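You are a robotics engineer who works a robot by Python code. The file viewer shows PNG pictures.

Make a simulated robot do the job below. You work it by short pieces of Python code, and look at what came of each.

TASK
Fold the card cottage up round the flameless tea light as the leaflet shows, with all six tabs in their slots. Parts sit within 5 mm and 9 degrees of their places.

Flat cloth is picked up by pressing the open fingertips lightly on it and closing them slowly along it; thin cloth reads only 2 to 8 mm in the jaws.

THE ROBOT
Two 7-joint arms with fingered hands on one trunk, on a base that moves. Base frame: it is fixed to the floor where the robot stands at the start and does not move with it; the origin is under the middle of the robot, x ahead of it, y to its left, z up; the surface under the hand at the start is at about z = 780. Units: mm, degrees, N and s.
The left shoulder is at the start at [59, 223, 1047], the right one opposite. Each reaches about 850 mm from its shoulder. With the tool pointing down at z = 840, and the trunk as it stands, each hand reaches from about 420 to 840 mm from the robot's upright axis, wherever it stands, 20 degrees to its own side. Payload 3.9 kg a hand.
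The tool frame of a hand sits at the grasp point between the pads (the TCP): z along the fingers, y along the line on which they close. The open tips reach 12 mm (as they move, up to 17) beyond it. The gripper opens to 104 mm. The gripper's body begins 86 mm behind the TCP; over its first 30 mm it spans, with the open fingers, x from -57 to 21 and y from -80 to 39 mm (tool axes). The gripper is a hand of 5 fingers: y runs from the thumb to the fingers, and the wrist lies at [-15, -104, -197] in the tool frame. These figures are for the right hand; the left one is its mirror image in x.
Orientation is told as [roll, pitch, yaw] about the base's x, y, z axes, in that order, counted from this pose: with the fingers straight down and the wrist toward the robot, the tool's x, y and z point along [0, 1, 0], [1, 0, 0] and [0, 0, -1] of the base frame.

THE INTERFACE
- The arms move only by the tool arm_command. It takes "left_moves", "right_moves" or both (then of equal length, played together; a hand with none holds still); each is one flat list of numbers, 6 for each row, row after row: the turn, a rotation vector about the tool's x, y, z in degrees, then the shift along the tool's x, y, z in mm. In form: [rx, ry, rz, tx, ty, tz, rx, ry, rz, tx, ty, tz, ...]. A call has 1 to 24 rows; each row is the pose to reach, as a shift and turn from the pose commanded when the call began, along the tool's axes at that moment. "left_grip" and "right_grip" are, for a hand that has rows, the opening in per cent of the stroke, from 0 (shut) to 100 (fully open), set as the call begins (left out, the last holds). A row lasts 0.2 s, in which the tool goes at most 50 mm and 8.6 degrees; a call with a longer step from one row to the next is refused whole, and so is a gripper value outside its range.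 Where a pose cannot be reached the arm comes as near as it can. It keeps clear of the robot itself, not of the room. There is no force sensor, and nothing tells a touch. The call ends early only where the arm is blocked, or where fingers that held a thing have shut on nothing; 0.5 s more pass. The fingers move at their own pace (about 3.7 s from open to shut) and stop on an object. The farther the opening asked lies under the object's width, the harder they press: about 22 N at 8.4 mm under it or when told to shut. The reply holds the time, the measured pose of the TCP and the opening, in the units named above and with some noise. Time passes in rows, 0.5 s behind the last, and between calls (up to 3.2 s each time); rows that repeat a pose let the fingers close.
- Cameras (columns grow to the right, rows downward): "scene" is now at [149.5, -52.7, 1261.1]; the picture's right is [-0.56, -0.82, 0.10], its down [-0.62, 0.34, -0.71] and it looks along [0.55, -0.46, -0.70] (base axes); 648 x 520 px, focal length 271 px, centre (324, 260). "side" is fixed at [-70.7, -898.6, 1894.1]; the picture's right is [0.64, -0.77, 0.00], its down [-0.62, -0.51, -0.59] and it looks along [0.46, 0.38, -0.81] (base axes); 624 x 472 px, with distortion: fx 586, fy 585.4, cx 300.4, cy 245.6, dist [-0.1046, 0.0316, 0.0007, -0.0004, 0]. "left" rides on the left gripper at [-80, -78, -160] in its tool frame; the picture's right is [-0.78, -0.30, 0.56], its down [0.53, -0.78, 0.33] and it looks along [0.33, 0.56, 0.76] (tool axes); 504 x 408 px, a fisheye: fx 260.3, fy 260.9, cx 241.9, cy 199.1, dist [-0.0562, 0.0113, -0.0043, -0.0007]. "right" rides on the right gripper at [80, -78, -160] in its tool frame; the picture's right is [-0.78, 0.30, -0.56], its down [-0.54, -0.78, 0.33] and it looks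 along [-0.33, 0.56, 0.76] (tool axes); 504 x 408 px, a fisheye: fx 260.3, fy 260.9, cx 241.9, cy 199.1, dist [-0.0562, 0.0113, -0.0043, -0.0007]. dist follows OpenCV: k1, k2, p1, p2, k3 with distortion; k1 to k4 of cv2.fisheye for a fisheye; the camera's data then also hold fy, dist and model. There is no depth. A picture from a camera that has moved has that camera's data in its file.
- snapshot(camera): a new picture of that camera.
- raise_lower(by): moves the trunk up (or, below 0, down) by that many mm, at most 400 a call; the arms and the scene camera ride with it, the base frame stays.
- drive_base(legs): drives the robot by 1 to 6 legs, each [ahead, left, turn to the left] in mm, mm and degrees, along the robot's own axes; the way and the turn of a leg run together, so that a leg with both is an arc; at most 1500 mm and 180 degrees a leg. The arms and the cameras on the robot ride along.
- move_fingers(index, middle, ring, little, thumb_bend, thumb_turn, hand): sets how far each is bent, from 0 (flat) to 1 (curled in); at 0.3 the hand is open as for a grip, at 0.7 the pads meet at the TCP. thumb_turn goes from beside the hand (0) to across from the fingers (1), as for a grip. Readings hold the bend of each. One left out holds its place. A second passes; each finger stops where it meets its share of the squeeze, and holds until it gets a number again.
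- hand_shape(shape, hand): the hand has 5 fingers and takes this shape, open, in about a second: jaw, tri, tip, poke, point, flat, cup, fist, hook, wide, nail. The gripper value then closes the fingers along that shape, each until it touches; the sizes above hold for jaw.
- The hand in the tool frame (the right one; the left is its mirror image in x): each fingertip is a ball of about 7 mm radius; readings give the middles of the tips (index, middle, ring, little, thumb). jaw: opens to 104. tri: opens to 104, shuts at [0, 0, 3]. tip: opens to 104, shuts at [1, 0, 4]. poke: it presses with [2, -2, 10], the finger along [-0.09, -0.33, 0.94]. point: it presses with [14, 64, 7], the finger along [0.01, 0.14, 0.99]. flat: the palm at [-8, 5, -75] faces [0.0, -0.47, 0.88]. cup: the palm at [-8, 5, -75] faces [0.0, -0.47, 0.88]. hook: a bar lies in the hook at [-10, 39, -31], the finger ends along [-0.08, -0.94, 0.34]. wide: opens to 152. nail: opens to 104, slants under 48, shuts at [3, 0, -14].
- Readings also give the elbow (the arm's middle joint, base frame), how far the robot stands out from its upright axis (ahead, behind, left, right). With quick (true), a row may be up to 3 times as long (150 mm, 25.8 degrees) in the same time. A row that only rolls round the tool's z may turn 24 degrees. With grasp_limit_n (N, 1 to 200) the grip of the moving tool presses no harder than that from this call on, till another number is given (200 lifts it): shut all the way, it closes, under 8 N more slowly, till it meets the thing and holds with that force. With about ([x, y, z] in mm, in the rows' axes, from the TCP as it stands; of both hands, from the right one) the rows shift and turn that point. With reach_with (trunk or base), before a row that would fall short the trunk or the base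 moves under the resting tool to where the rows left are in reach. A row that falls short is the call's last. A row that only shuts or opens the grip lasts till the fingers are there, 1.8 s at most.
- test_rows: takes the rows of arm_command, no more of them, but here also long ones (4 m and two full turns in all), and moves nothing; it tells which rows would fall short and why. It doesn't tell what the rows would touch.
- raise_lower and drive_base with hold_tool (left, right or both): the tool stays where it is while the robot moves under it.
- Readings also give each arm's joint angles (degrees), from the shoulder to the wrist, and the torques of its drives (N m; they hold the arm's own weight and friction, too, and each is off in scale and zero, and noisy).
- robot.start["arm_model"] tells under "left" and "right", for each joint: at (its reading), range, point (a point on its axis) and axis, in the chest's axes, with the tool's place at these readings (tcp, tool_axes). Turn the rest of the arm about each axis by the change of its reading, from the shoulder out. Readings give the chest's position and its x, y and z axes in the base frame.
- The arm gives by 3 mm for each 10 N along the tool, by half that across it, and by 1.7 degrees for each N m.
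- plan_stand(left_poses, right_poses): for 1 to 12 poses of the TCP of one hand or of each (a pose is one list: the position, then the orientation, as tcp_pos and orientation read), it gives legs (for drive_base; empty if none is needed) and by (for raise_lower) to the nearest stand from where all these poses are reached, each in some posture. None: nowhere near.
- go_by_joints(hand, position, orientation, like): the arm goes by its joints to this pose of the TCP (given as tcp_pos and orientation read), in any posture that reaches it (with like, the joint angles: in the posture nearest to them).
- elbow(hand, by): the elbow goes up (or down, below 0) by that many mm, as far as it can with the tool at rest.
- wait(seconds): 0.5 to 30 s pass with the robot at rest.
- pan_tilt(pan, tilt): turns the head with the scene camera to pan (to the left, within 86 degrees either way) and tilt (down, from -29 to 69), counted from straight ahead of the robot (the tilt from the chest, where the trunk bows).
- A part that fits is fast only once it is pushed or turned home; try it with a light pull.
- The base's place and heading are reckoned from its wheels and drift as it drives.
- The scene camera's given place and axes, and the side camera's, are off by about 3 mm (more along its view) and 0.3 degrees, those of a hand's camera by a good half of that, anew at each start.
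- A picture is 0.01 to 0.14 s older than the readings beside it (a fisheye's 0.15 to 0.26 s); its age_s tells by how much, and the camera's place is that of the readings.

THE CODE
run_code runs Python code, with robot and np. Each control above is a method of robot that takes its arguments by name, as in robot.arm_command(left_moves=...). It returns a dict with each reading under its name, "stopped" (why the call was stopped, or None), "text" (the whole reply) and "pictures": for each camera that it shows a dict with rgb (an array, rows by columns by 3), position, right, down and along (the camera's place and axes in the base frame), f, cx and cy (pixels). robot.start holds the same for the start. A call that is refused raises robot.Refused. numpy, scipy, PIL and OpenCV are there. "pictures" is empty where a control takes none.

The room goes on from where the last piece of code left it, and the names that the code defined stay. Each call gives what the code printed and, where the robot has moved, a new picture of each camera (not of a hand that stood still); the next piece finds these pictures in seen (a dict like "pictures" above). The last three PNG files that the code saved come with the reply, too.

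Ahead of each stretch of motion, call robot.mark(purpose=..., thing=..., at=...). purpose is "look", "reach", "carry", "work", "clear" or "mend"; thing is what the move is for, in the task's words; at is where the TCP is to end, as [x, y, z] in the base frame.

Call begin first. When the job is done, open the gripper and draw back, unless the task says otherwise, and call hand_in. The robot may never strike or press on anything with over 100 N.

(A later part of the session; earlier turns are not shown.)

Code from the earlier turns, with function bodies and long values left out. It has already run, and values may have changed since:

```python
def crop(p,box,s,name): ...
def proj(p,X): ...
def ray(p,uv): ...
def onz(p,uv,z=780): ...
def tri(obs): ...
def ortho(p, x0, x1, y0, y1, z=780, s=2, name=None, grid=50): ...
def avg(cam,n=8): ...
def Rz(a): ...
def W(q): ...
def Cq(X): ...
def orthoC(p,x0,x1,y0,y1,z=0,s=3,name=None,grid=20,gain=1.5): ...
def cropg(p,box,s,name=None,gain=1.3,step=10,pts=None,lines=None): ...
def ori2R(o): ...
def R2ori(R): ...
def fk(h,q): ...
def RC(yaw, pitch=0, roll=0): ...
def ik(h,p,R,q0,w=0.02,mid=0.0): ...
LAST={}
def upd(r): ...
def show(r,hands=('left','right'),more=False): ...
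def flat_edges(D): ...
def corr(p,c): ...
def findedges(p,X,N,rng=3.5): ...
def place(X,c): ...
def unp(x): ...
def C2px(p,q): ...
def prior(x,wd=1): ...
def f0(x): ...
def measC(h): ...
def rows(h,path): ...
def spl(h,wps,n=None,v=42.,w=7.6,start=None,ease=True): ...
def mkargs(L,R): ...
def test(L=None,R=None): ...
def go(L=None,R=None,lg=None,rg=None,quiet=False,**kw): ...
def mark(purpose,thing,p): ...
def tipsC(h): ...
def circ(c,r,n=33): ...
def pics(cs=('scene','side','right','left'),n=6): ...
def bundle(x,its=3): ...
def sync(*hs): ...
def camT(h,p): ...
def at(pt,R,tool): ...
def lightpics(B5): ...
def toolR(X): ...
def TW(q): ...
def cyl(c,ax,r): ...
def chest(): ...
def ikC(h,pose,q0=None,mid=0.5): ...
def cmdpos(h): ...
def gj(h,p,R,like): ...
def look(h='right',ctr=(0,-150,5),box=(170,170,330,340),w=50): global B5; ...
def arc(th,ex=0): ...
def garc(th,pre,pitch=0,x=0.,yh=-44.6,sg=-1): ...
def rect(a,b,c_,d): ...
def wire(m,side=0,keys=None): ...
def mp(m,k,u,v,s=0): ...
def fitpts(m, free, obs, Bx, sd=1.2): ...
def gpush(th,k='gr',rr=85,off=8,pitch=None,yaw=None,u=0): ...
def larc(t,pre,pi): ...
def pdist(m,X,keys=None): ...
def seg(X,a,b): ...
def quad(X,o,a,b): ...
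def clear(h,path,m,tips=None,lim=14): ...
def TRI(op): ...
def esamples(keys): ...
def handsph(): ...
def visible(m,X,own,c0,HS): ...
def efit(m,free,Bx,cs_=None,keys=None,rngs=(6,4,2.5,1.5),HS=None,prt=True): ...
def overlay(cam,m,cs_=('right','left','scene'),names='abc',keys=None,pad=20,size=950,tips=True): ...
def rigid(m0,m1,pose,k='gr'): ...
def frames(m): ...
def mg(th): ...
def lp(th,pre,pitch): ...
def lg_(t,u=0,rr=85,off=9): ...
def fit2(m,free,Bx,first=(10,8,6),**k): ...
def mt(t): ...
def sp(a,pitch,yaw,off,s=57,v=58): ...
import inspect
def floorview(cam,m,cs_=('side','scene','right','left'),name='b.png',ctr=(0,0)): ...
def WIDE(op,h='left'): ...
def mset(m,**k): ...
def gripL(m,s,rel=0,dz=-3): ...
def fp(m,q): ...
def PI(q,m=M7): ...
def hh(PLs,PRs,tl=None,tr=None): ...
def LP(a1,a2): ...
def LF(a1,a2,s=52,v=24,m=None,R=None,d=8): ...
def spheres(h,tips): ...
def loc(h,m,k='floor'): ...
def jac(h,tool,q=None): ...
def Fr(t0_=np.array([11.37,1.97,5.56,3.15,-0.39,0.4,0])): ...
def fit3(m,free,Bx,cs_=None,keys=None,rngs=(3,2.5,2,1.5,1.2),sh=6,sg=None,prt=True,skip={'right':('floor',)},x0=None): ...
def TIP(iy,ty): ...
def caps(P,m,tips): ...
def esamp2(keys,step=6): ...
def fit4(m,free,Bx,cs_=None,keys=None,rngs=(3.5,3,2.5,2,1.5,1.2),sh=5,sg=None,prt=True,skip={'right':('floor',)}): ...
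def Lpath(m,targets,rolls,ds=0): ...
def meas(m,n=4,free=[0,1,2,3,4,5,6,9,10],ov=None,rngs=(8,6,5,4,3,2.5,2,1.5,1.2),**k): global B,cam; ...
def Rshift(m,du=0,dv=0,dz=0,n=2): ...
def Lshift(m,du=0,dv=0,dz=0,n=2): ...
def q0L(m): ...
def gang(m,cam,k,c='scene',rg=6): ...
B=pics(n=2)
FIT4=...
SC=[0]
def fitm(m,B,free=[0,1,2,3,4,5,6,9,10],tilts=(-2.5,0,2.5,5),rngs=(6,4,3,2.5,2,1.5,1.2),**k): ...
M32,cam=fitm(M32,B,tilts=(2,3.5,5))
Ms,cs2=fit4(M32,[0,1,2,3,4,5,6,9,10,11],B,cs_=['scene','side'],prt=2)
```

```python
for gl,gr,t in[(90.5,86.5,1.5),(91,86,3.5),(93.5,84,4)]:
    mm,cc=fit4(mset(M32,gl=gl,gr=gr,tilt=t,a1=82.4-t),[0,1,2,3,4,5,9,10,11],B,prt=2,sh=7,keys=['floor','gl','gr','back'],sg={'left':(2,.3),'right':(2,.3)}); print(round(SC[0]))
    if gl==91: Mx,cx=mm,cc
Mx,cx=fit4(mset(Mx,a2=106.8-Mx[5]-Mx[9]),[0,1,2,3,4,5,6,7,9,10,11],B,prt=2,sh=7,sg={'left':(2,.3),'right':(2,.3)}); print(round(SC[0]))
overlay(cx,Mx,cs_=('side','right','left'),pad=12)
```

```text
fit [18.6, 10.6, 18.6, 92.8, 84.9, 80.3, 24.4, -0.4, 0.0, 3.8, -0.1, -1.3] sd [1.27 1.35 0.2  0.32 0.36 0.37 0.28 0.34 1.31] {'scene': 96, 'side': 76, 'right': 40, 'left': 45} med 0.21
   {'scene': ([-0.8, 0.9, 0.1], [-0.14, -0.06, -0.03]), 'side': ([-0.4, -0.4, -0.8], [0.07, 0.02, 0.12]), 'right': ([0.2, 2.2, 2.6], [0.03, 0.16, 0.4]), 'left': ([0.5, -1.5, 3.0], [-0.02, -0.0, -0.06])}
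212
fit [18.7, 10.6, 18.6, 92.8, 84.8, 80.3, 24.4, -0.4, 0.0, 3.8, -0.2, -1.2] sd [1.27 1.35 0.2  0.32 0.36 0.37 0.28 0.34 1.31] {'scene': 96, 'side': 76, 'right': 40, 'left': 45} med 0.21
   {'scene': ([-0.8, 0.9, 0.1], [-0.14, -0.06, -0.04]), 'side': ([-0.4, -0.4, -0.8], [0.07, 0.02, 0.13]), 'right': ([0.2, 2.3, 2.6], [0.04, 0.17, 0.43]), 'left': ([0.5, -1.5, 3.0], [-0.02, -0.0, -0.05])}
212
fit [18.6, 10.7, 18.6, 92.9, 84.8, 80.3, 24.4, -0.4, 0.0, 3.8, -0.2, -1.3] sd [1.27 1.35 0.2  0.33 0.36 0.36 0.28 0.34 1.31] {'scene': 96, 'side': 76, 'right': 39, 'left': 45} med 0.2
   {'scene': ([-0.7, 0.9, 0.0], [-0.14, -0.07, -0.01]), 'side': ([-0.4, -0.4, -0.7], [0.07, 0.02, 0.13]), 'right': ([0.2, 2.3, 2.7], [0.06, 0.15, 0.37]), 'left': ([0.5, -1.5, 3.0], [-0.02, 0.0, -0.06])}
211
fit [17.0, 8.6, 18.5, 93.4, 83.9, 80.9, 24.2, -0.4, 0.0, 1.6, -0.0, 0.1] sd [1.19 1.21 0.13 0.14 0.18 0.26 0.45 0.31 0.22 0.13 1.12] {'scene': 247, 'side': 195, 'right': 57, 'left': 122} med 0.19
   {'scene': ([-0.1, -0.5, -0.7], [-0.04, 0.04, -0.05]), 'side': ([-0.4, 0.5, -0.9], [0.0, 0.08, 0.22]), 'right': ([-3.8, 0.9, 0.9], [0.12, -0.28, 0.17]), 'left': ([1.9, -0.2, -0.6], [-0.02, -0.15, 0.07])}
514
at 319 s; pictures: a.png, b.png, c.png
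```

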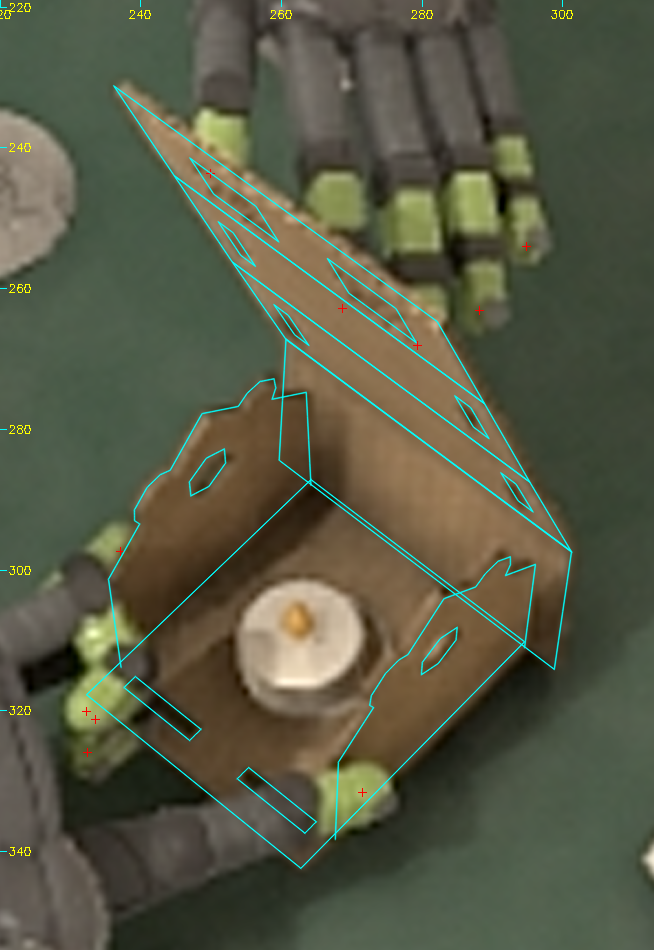

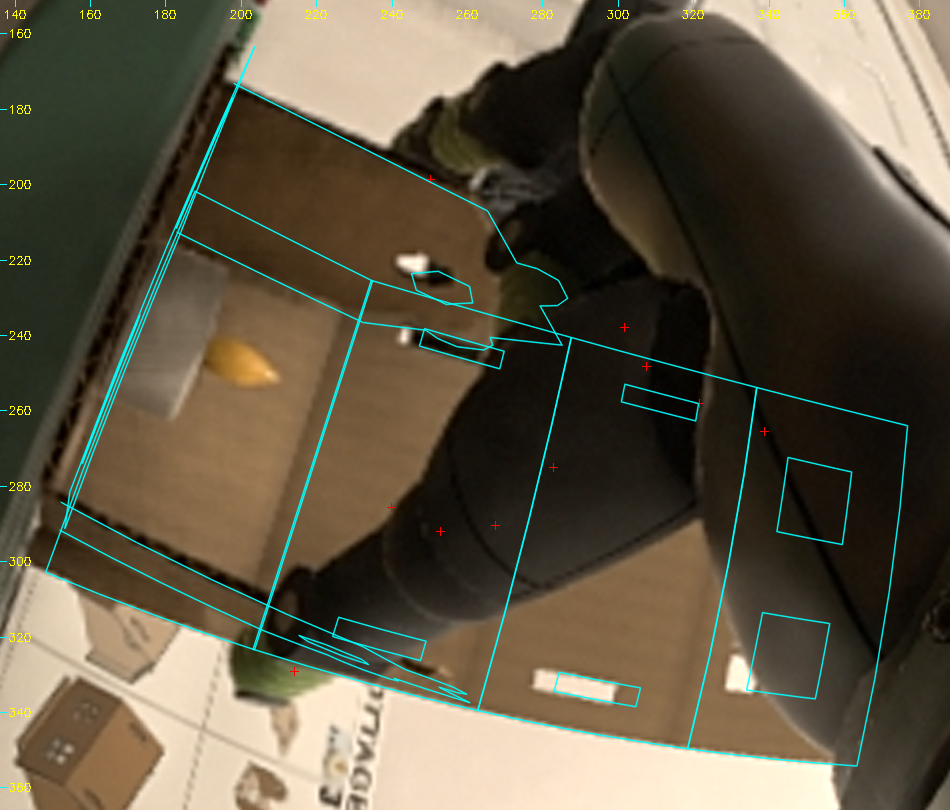

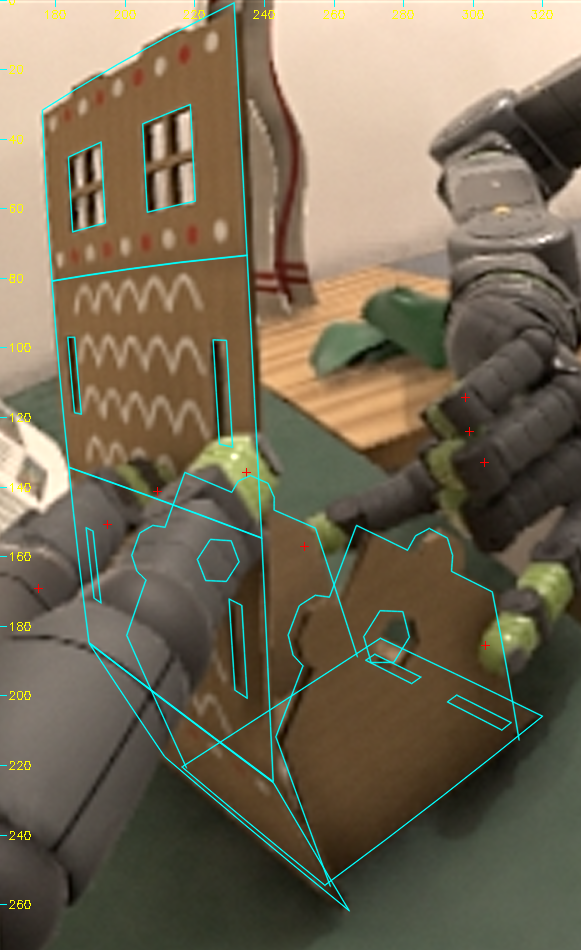

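```python
Mx,cx=fit4(mset(M32,gl=92,gr=85,tilt=3.5,a1=80),[0,1,2,3,4,5,9,10,11],B,prt=2,sh=7,keys=['floor','gl','gr','back'])
fx={c:(.05,.02) for c in B}
My,_=fit4(mset(Mx,a2=22.5),[5,6,7,8],cx,sg=fx,sh=0,rngs=(6,5,4,3,2,1.5)); print(SC)
overlay(cx,My,cs_=('side','right','left'),pad=12)
```

```text
fit [17.9, 10.3, 18.4, 92.8, 84.8, 79.8, 24.4, -0.4, 0.0, 3.8, -0.2, -2.1] sd [0.81 0.93 0.18 0.32 0.35 0.36 0.25 0.33 0.99] {'scene': 95, 'side': 77, 'right': 37, 'left': 47} med 0.23
   {'scene': ([-0.8, 1.3, -0.1], [-0.22, -0.01, -0.02]), 'side': ([-0.5, -0.4, -0.9], [0.04, 0.01, 0.16]), 'right': ([-0.2, 1.0, 1.6], [-0.03, 0.06, 0.18]), 'left': ([0.7, -0.7, 1.2], [0.01, 0.07, -0.07])}
fit [17.9, 10.3, 18.4, 92.8, 84.8, 79.8, 24.3, -3.2, 3.6, 3.8, -0.2, -2.1] sd [0.22 0.49 0.57 0.54] {'scene': 222, 'side': 183, 'right': 53, 'left': 106} med 0.3
[408.8882149193656]
at 319 s; pictures: a.png, b.png, c.png
```

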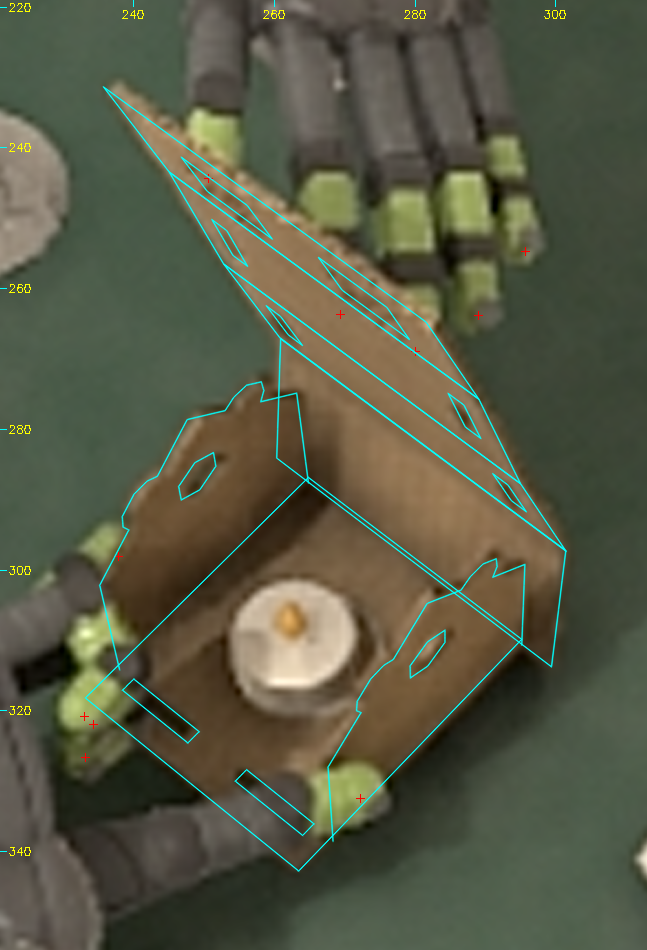

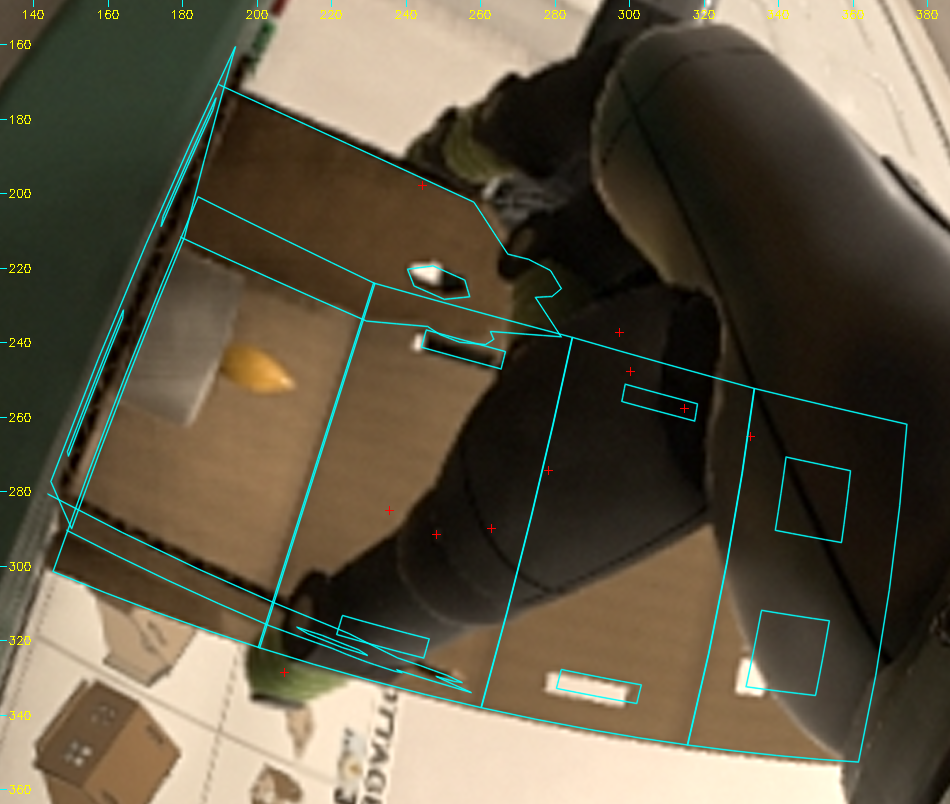

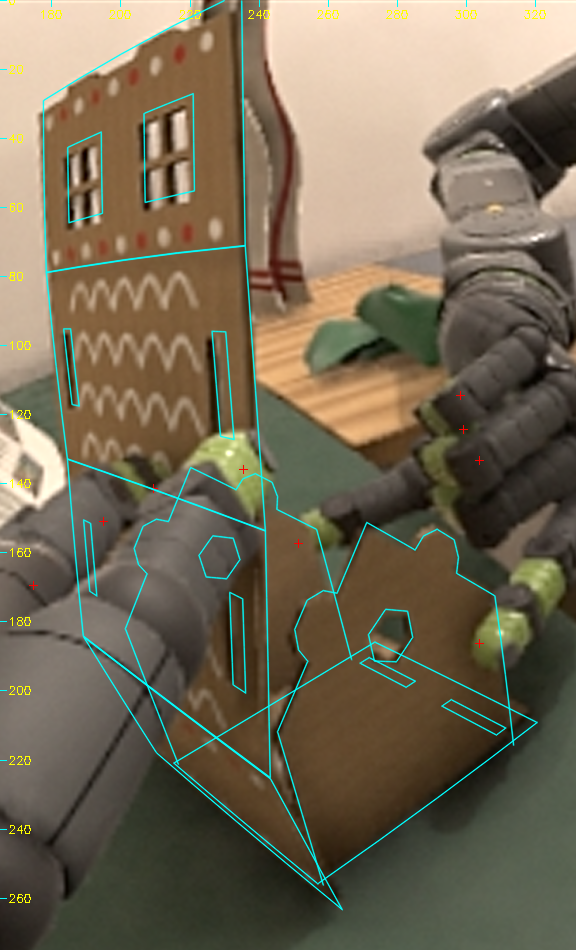

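```python
import time
rng_=np.random.default_rng(0); res=[]; t0=time.time()
for k in range(24):
    t=rng_.uniform(2,4.5); mi=mset(M32,tilt=t,gl=rng_.uniform(91.5,94.5),gr=rng_.uniform(84,86.5),a1=rng_.uniform(80,83)-t,a3=0,z=rng_.uniform(-2,1)); mi[6]=106.8-mi[5]-t
    d=mp(M32,'r2',20,0)-mp(mi,'r2',20,0); mi[:2]+=d[:2]
    mm,cc=fit4(mi,[0,1,2,3,4,5,6,9,10,11],B,prt=False,sh=6,rngs=(2.5,2,2,1.5,1.2)); res.append((SC[0],mm,cc))
    if time.time()-t0>70: break
res.sort(key=lambda a:-a[0])
for s_,mm,_ in res[:8]: print(round(s_),mm.round(1).tolist())
overlay(res[0][2],res[0][1],cs_=('scene','right','left'),pad=12)
```

```text
510 [15.5, 7.8, 18.4, 93.4, 84.0, 81.1, 24.3, 0.0, 0.0, 1.1, 0.0, 0.9]
507 [16.4, 8.7, 18.3, 93.3, 83.9, 80.8, 24.0, 0.0, 0.0, 1.5, 0.1, -0.1]
506 [16.2, 8.4, 18.3, 93.3, 84.0, 80.8, 24.1, 0.0, 0.0, 1.6, 0.0, -0.1]
505 [15.9, 8.1, 18.3, 93.4, 83.9, 81.0, 24.1, 0.0, 0.0, 1.3, 0.0, 0.5]
504 [18.6, 9.8, 18.3, 91.9, 84.5, 80.2, 21.9, 0.0, 0.0, 4.3, 0.1, -5.5]
504 [16.1, 7.9, 18.4, 93.4, 84.1, 81.2, 24.0, 0.0, 0.0, 1.2, 0.0, 1.8]
504 [18.6, 9.8, 18.3, 91.9, 84.5, 80.2, 21.8, 0.0, 0.0, 4.4, 0.1, -5.5]
504 [16.4, 8.7, 18.3, 93.3, 84.0, 80.8, 24.0, 0.0, 0.0, 1.5, 0.1, -0.1]
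at 319 s; pictures: a.png, b.png, c.png
```

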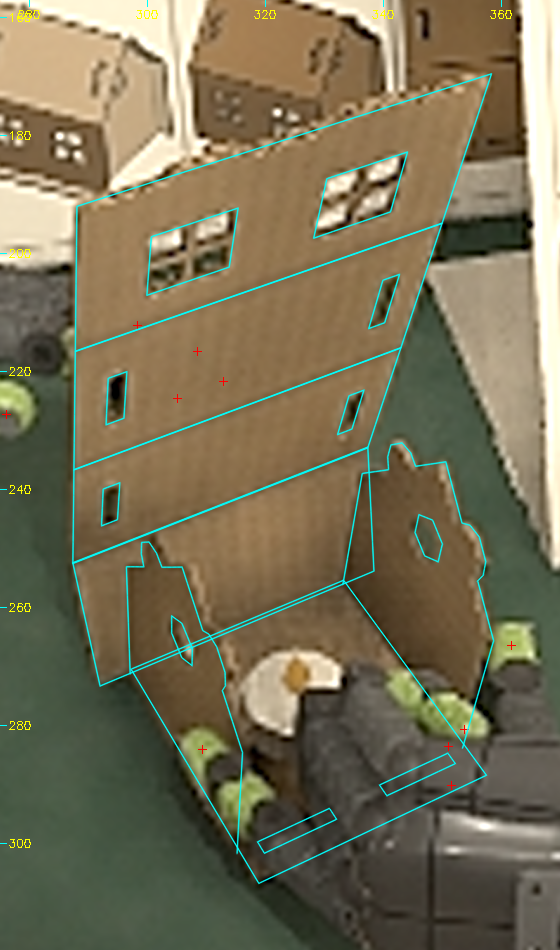

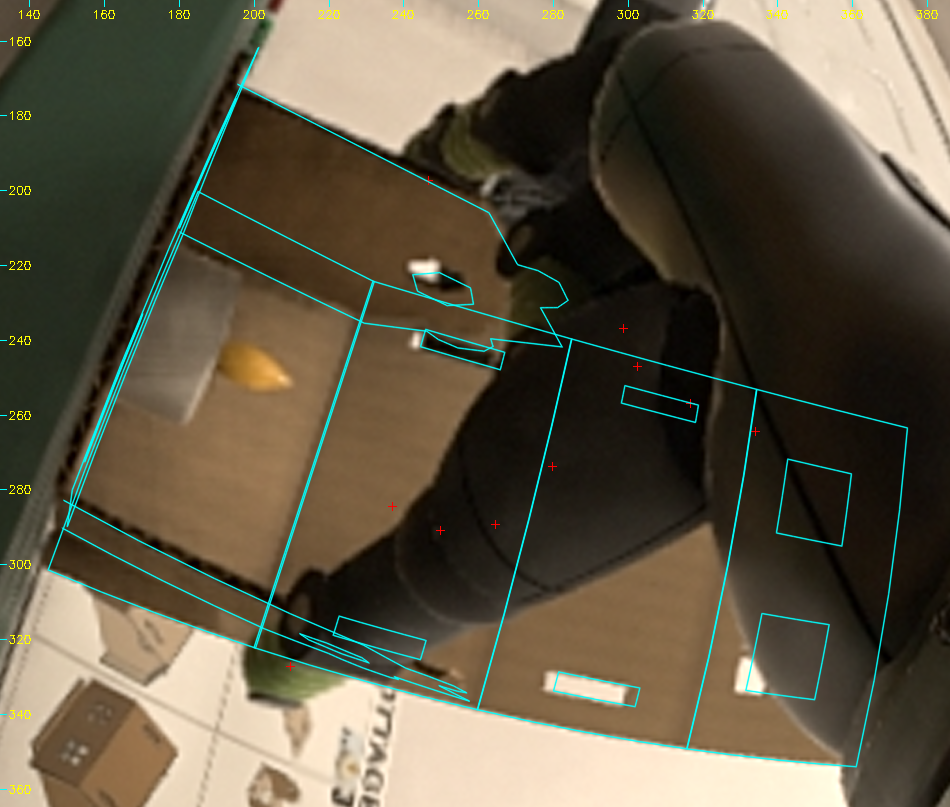

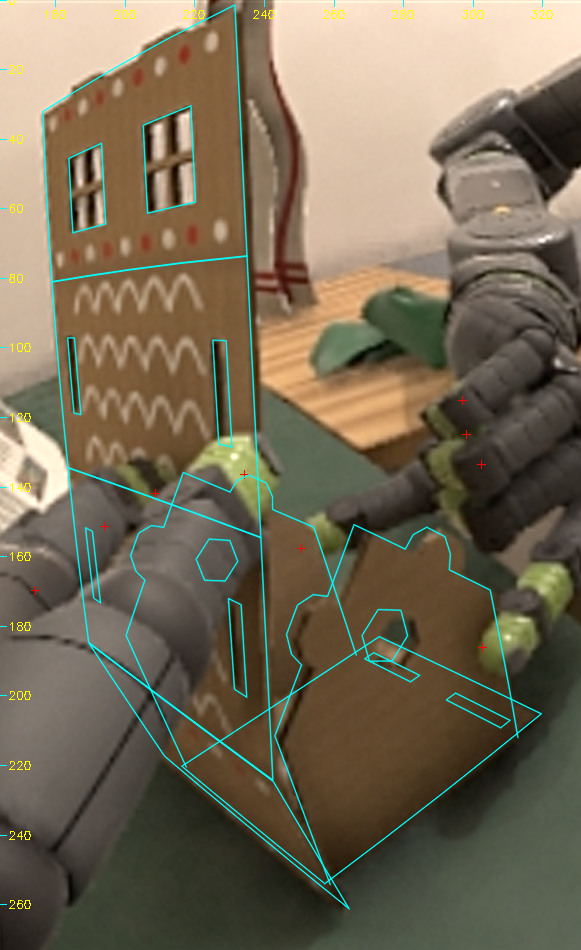

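```python
if '_f3' not in globals(): _f3=frames
def frames(m):
    F=_f3(m)
    if len(m)<=12: return F
    _,u,v,n=F['floor']; G={}
    for k,(o,a,b,c) in F.items():
        if k in('back','r1','r2','front'): o=o+m[12]*u+m[13]*n
        if k in('gl','gr'): o=o+m[14]*v*(1 if k=='gl' else -1)+m[15]*n+m[16]*u
        G[k]=(o,a,b,c)
    return G
for mi in(res[0][1],res[4][1],mset(Mx,a2=22.5,a3=0)):
    mm,cc=fit4(np.r_[mi,0,-1,0,0,0],[0,1,2,3,4,5,6,9,10,11,12,13,14,15,16],B,prt=2,sh=6,rngs=(5,4,4,3,2.5,2,2,1.5,1.2)); print(round(SC[0]))
overlay(cc,mm,cs_=('scene','right','left'),pad=12); B32=B
```

```text
fit [17.3, 9.2, 18.3, 93.1, 84.6, 79.4, 23.2, 0.0, 0.0, 3.8, 0.1, 2.6, -0.4, -6.3, 0.1, -3.0, 0.4] sd [0.82 0.79 0.11 0.21 0.26 0.61 0.56 0.3  0.11 1.07 0.63 0.79 0.22 0.64 0.49] {'scene': 239, 'side': 187, 'right': 63, 'left': 131} med 0.18
   {'scene': ([-0.3, -0.7, -1.4], [-0.03, 0.04, -0.01]), 'side': ([-0.6, 0.5, 0.0], [0.06, 0.06, 0.36]), 'right': ([-1.7, 0.8, 0.7], [-0.01, -0.12, 0.09]), 'left': ([1.2, -0.6, 0.1], [0.15, -0.02, -0.02])}
517
fit [17.3, 9.1, 18.3, 93.2, 84.7, 79.2, 23.2, 0.0, 0.0, 3.9, 0.1, 2.4, -0.5, -6.5, 0.1, -3.0, 0.5] sd [0.81 0.79 0.11 0.21 0.26 0.56 0.5  0.3  0.11 1.06 0.57 0.79 0.22 0.64 0.48] {'scene': 243, 'side': 186, 'right': 62, 'left': 130} med 0.18
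   {'scene': ([-0.1, -0.7, -1.3], [-0.05, 0.04, -0.01]), 'side': ([-0.8, 0.7, 0.0], [0.05, 0.07, 0.37]), 'right': ([-1.6, 0.9, 0.8], [-0.02, -0.1, 0.08]), 'left': ([1.3, -0.3, 0.1], [0.16, 0.02, -0.03])}
521
fit [17.3, 9.2, 18.3, 93.1, 84.7, 79.4, 23.0, 0.0, 0.0, 3.9, 0.1, 2.3, -0.3, -6.5, 0.1, -3.1, 0.5] sd [0.81 0.79 0.11 0.21 0.26 0.64 0.59 0.3  0.11 1.06 0.65 0.78 0.22 0.63 0.48] {'scene': 240, 'side': 186, 'right': 63, 'left': 130} med 0.18
   {'scene': ([-0.3, -0.7, -1.3], [-0.06, 0.04, -0.01]), 'side': ([-0.7, 0.6, -0.1], [0.05, 0.06, 0.38]), 'right': ([-1.6, 0.9, 0.8], [-0.01, -0.1, 0.08]), 'left': ([1.3, -0.4, 0.1], [0.14, -0.01, -0.0])}
517
at 319 s; pictures: a.png, b.png, c.png
```

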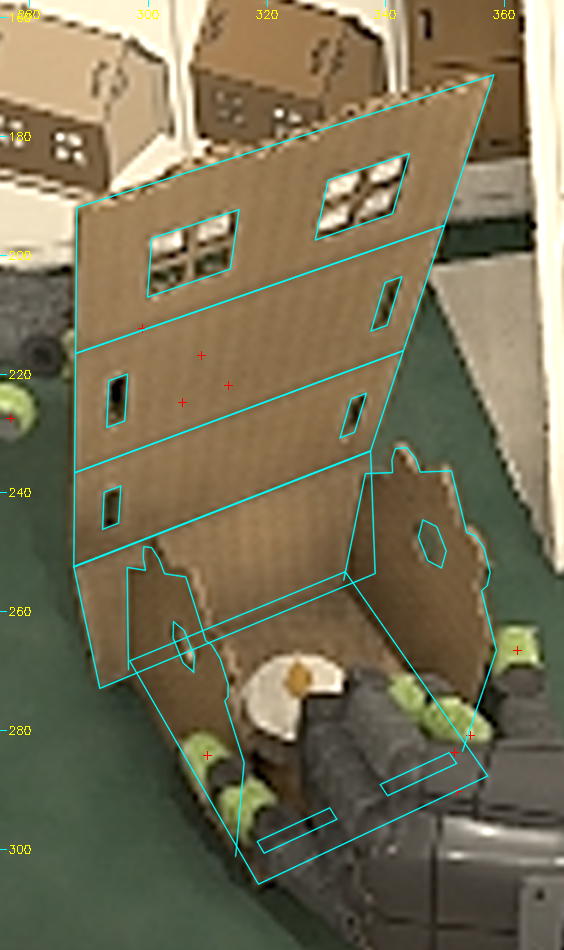

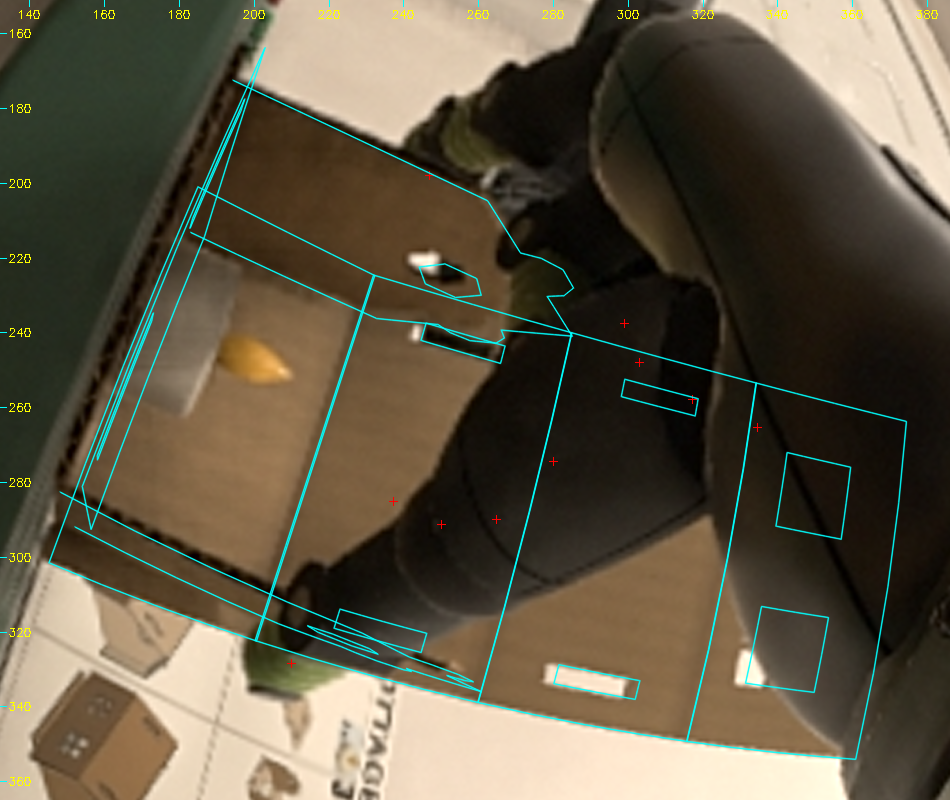

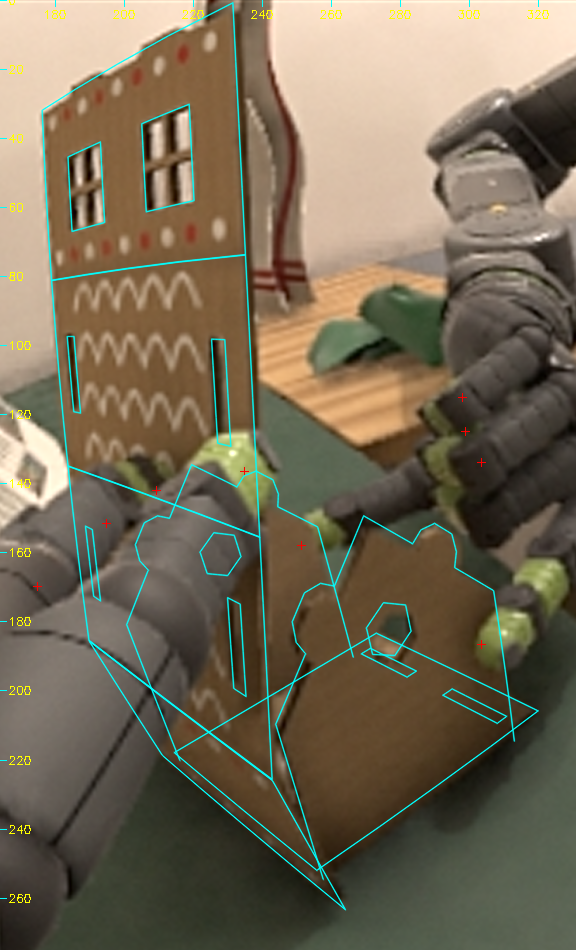

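```python
B=pics(n=8)
cropg(B['left'],(200,130,330,275),7,'a.png',gain=1.9)
cropg(B['right'],(135,150,310,350),5,'b.png',gain=2.2)
cropg(B['scene'],(280,205,375,315),9.5,'c.png',gain=1.6)
for c in B: print(c,Cq(B[c]['position']).round(1),Cq(B32[c]['position']).round(1),np.abs(B[c]['rgbf']-B32[c]['rgbf']).mean())
```

```text
scene [-321.9   65.9  469.5] [-321.9   65.9  469.5] 0.49700928
side [-241.7 -575.5 1110.5] [-241.7 -575.5 1110.5] 0.4920418
right [-170.3 -115.9    3.8] [-170.3 -115.9    3.8] 4.033326
left [ 61.5 255.5 210.1] [ 61.5 255.5 210.1] 0.56148785
at 319 s; pictures: a.png, b.png, c.png
```

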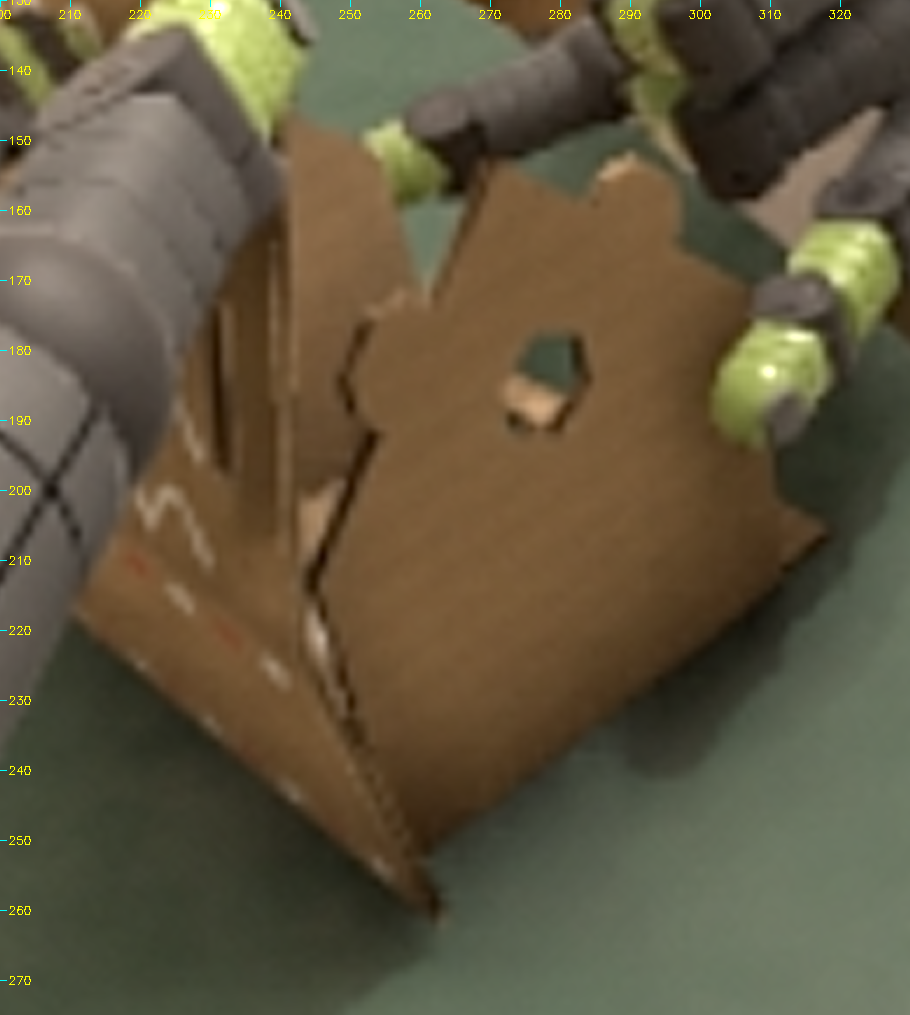

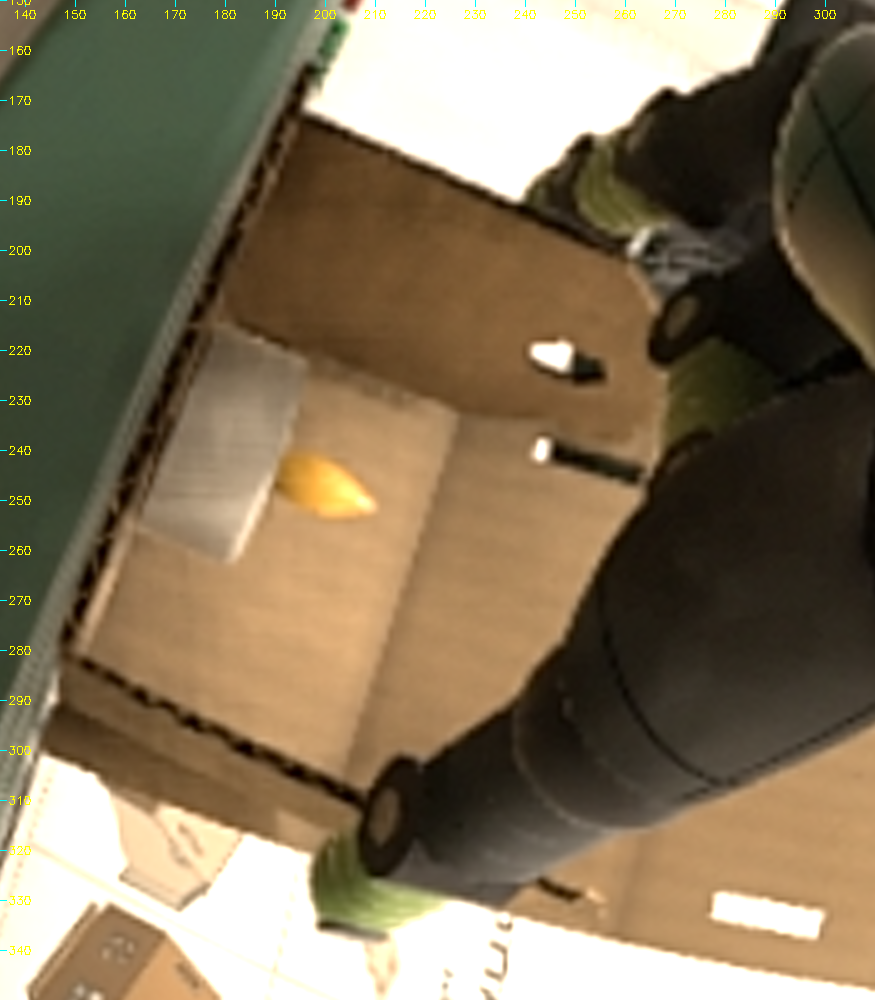

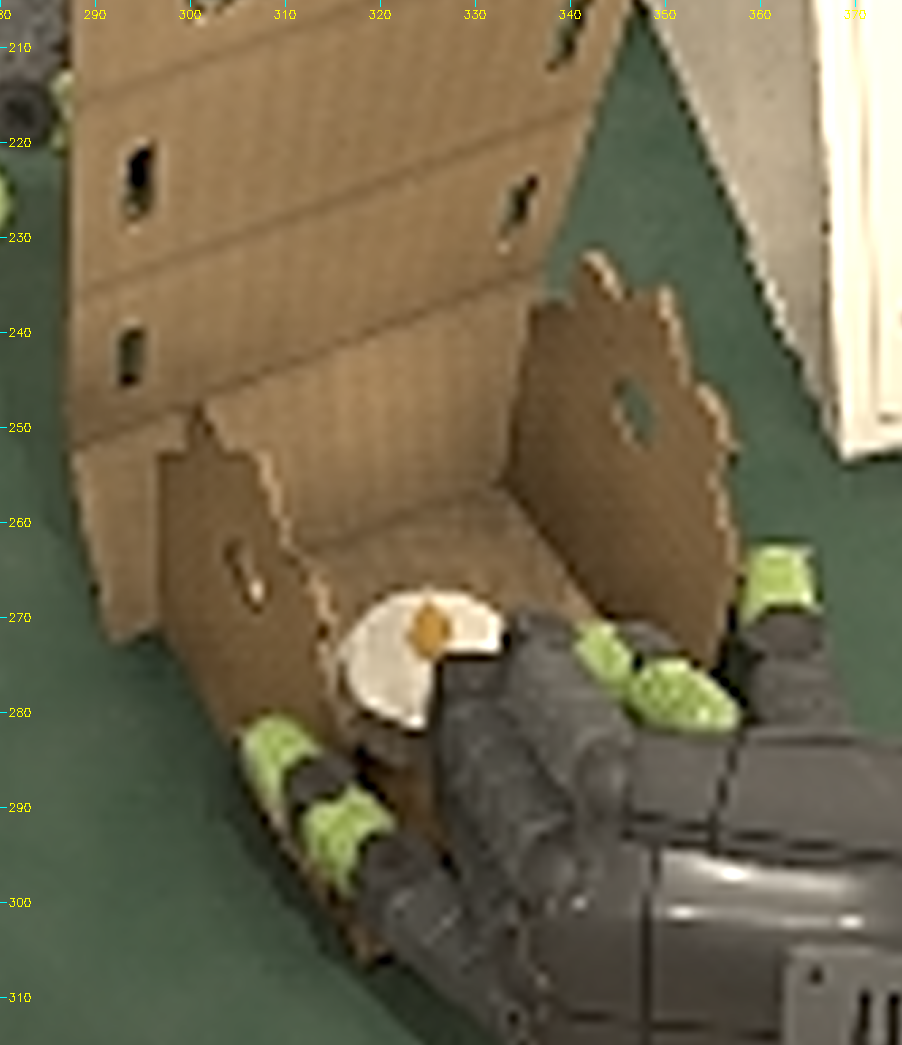

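```python
upd(robot.wait(seconds=0.5))
M33=meas(M32,n=3,ov=('scene','right','left'),prt=2); print(SC,[gang(M33,cam,k) for k in('gl','gr')]); show(LAST|{'stopped':None},['right'])
```

```text
fit [19.6, 2.9, 21.0, 94.2, 86.0, 79.2, 23.2, -0.4, 0.0, 4.6, -1.1, 0.0] sd [0.94 1.01 0.15 0.26 0.28 0.35 0.53 0.37 0.16] {'scene': 138, 'side': 48, 'right': 15, 'left': 60} med 0.29
   {'scene': ([1.4, -0.8, -0.0], [0.25, 0.37, 0.01]), 'side': ([0.4, -0.3, -0.4], [0.09, 0.06, 0.01]), 'right': ([0.0, -0.6, 1.9], [0.3, -0.01, -0.11]), 'left': ([1.3, 0.3, 1.4], [-0.2, 0.43, 0.04])}
R [[-29.7, 66.7, 47.0], [-43.2, -53.6, 51.2]] L [[63.9, 21.0, -7.4], [52.1, 0.3, -12.4], [78.4, 74.2, -16.9]]
[200.22474744428183] [(np.float64(92.1), 0), (np.float64(87.9), 0)]
t 319.6 stopped None
right C [-21.5  -2.2  53.2] [-78.   -3.4 104.6] open 106.6 fingers [0.32, 1.0, 0.96, 0.97, 0.12, 0.99] 
  q [69.3, 49.4, -88.3, 121.8, -29.0, -8.5, 11.7] elbow [-337. -406.  155.] 
  tips [[8.6, 57.6, 1.9], [-10.2, -7.0, -57.8], [-25.0, -6.3, -56.5], [-35.9, -7.9, -62.5], [-3.7, -62.9, -1.0]] 
  tq [11.2, 1.57, 6.07, 3.47, -0.26, -0.04, -0.01]
at 320 s; pictures: scene, right, side, a.png, b.png, c.png
```

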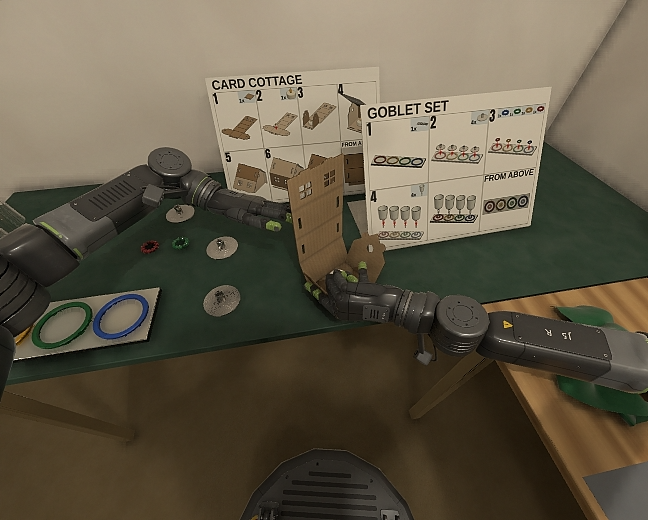

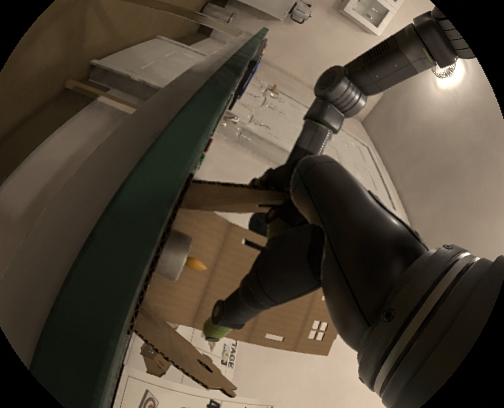

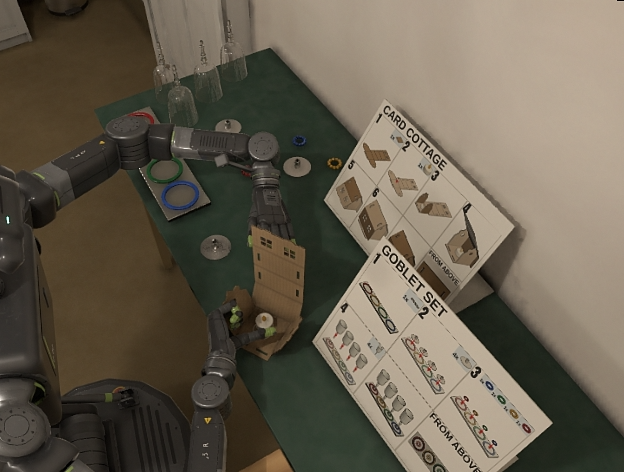

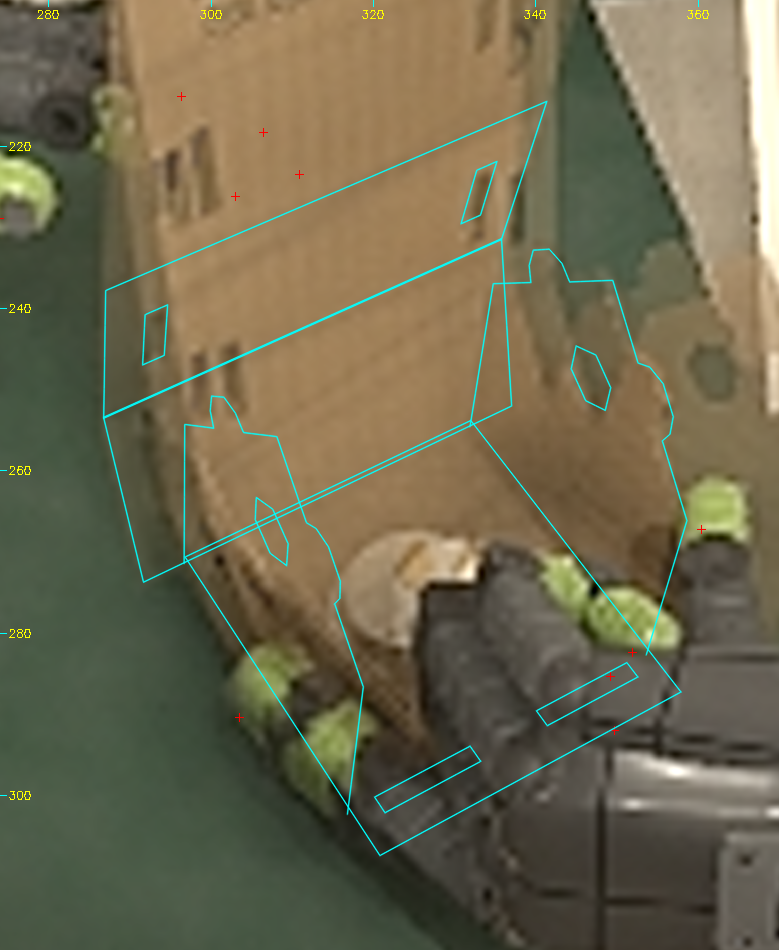

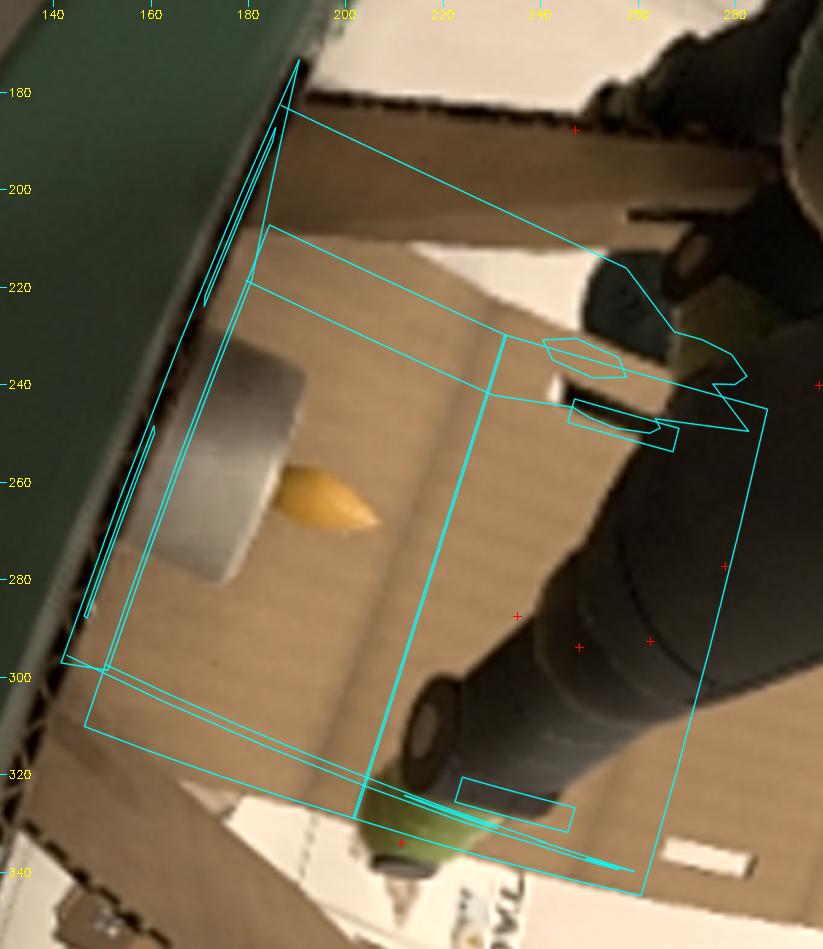

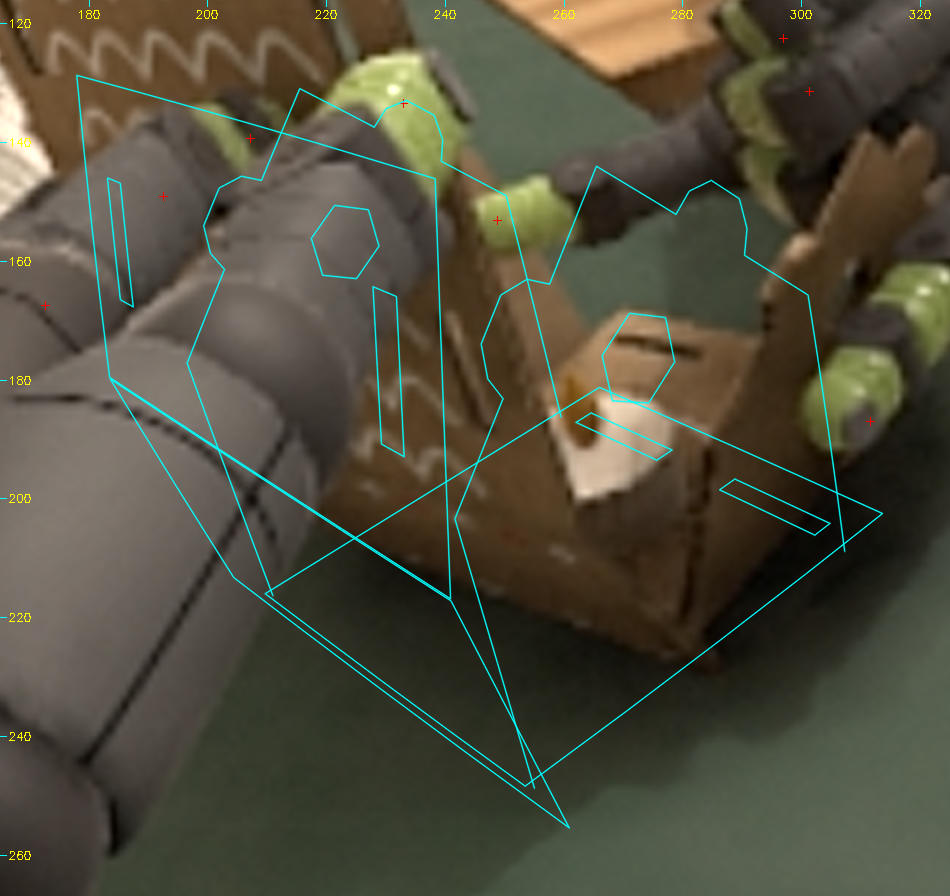

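```python
r=robot.wait(seconds=1.0); show(r,['right'])
B=pics(n=1)
cropg(B['side'],(200,200,340,380),5.5,'a.png',gain=1.6,step=20)
cropg(B['left'],(120,20,400,280),3.6,'b.png',gain=1.7,step=20)
cropg(B['scene'],(260,140,420,330),5,'c.png',gain=1.6,step=20)
```

```text
t 321.4 stopped None
right C [-21.4  -2.1  53.2] [-78.   -3.4 104.6] open 104.4 fingers [0.33, 1.0, 0.96, 0.97, 0.04, 0.98] 
  q [69.3, 49.4, -88.3, 121.7, -29.0, -8.5, 11.7] elbow [-337. -406.  155.] 
  tips [[5.4, 56.0, 3.2], [-10.2, -7.0, -57.8], [-25.0, -6.3, -56.5], [-35.9, -7.9, -62.5], [-5.1, -63.2, -1.6]] 
  tq [11.28, 1.46, 5.74, 3.43, -0.22, -0.09, -0.02]
at 322 s; pictures: scene, right, side, a.png, b.png, c.png
```

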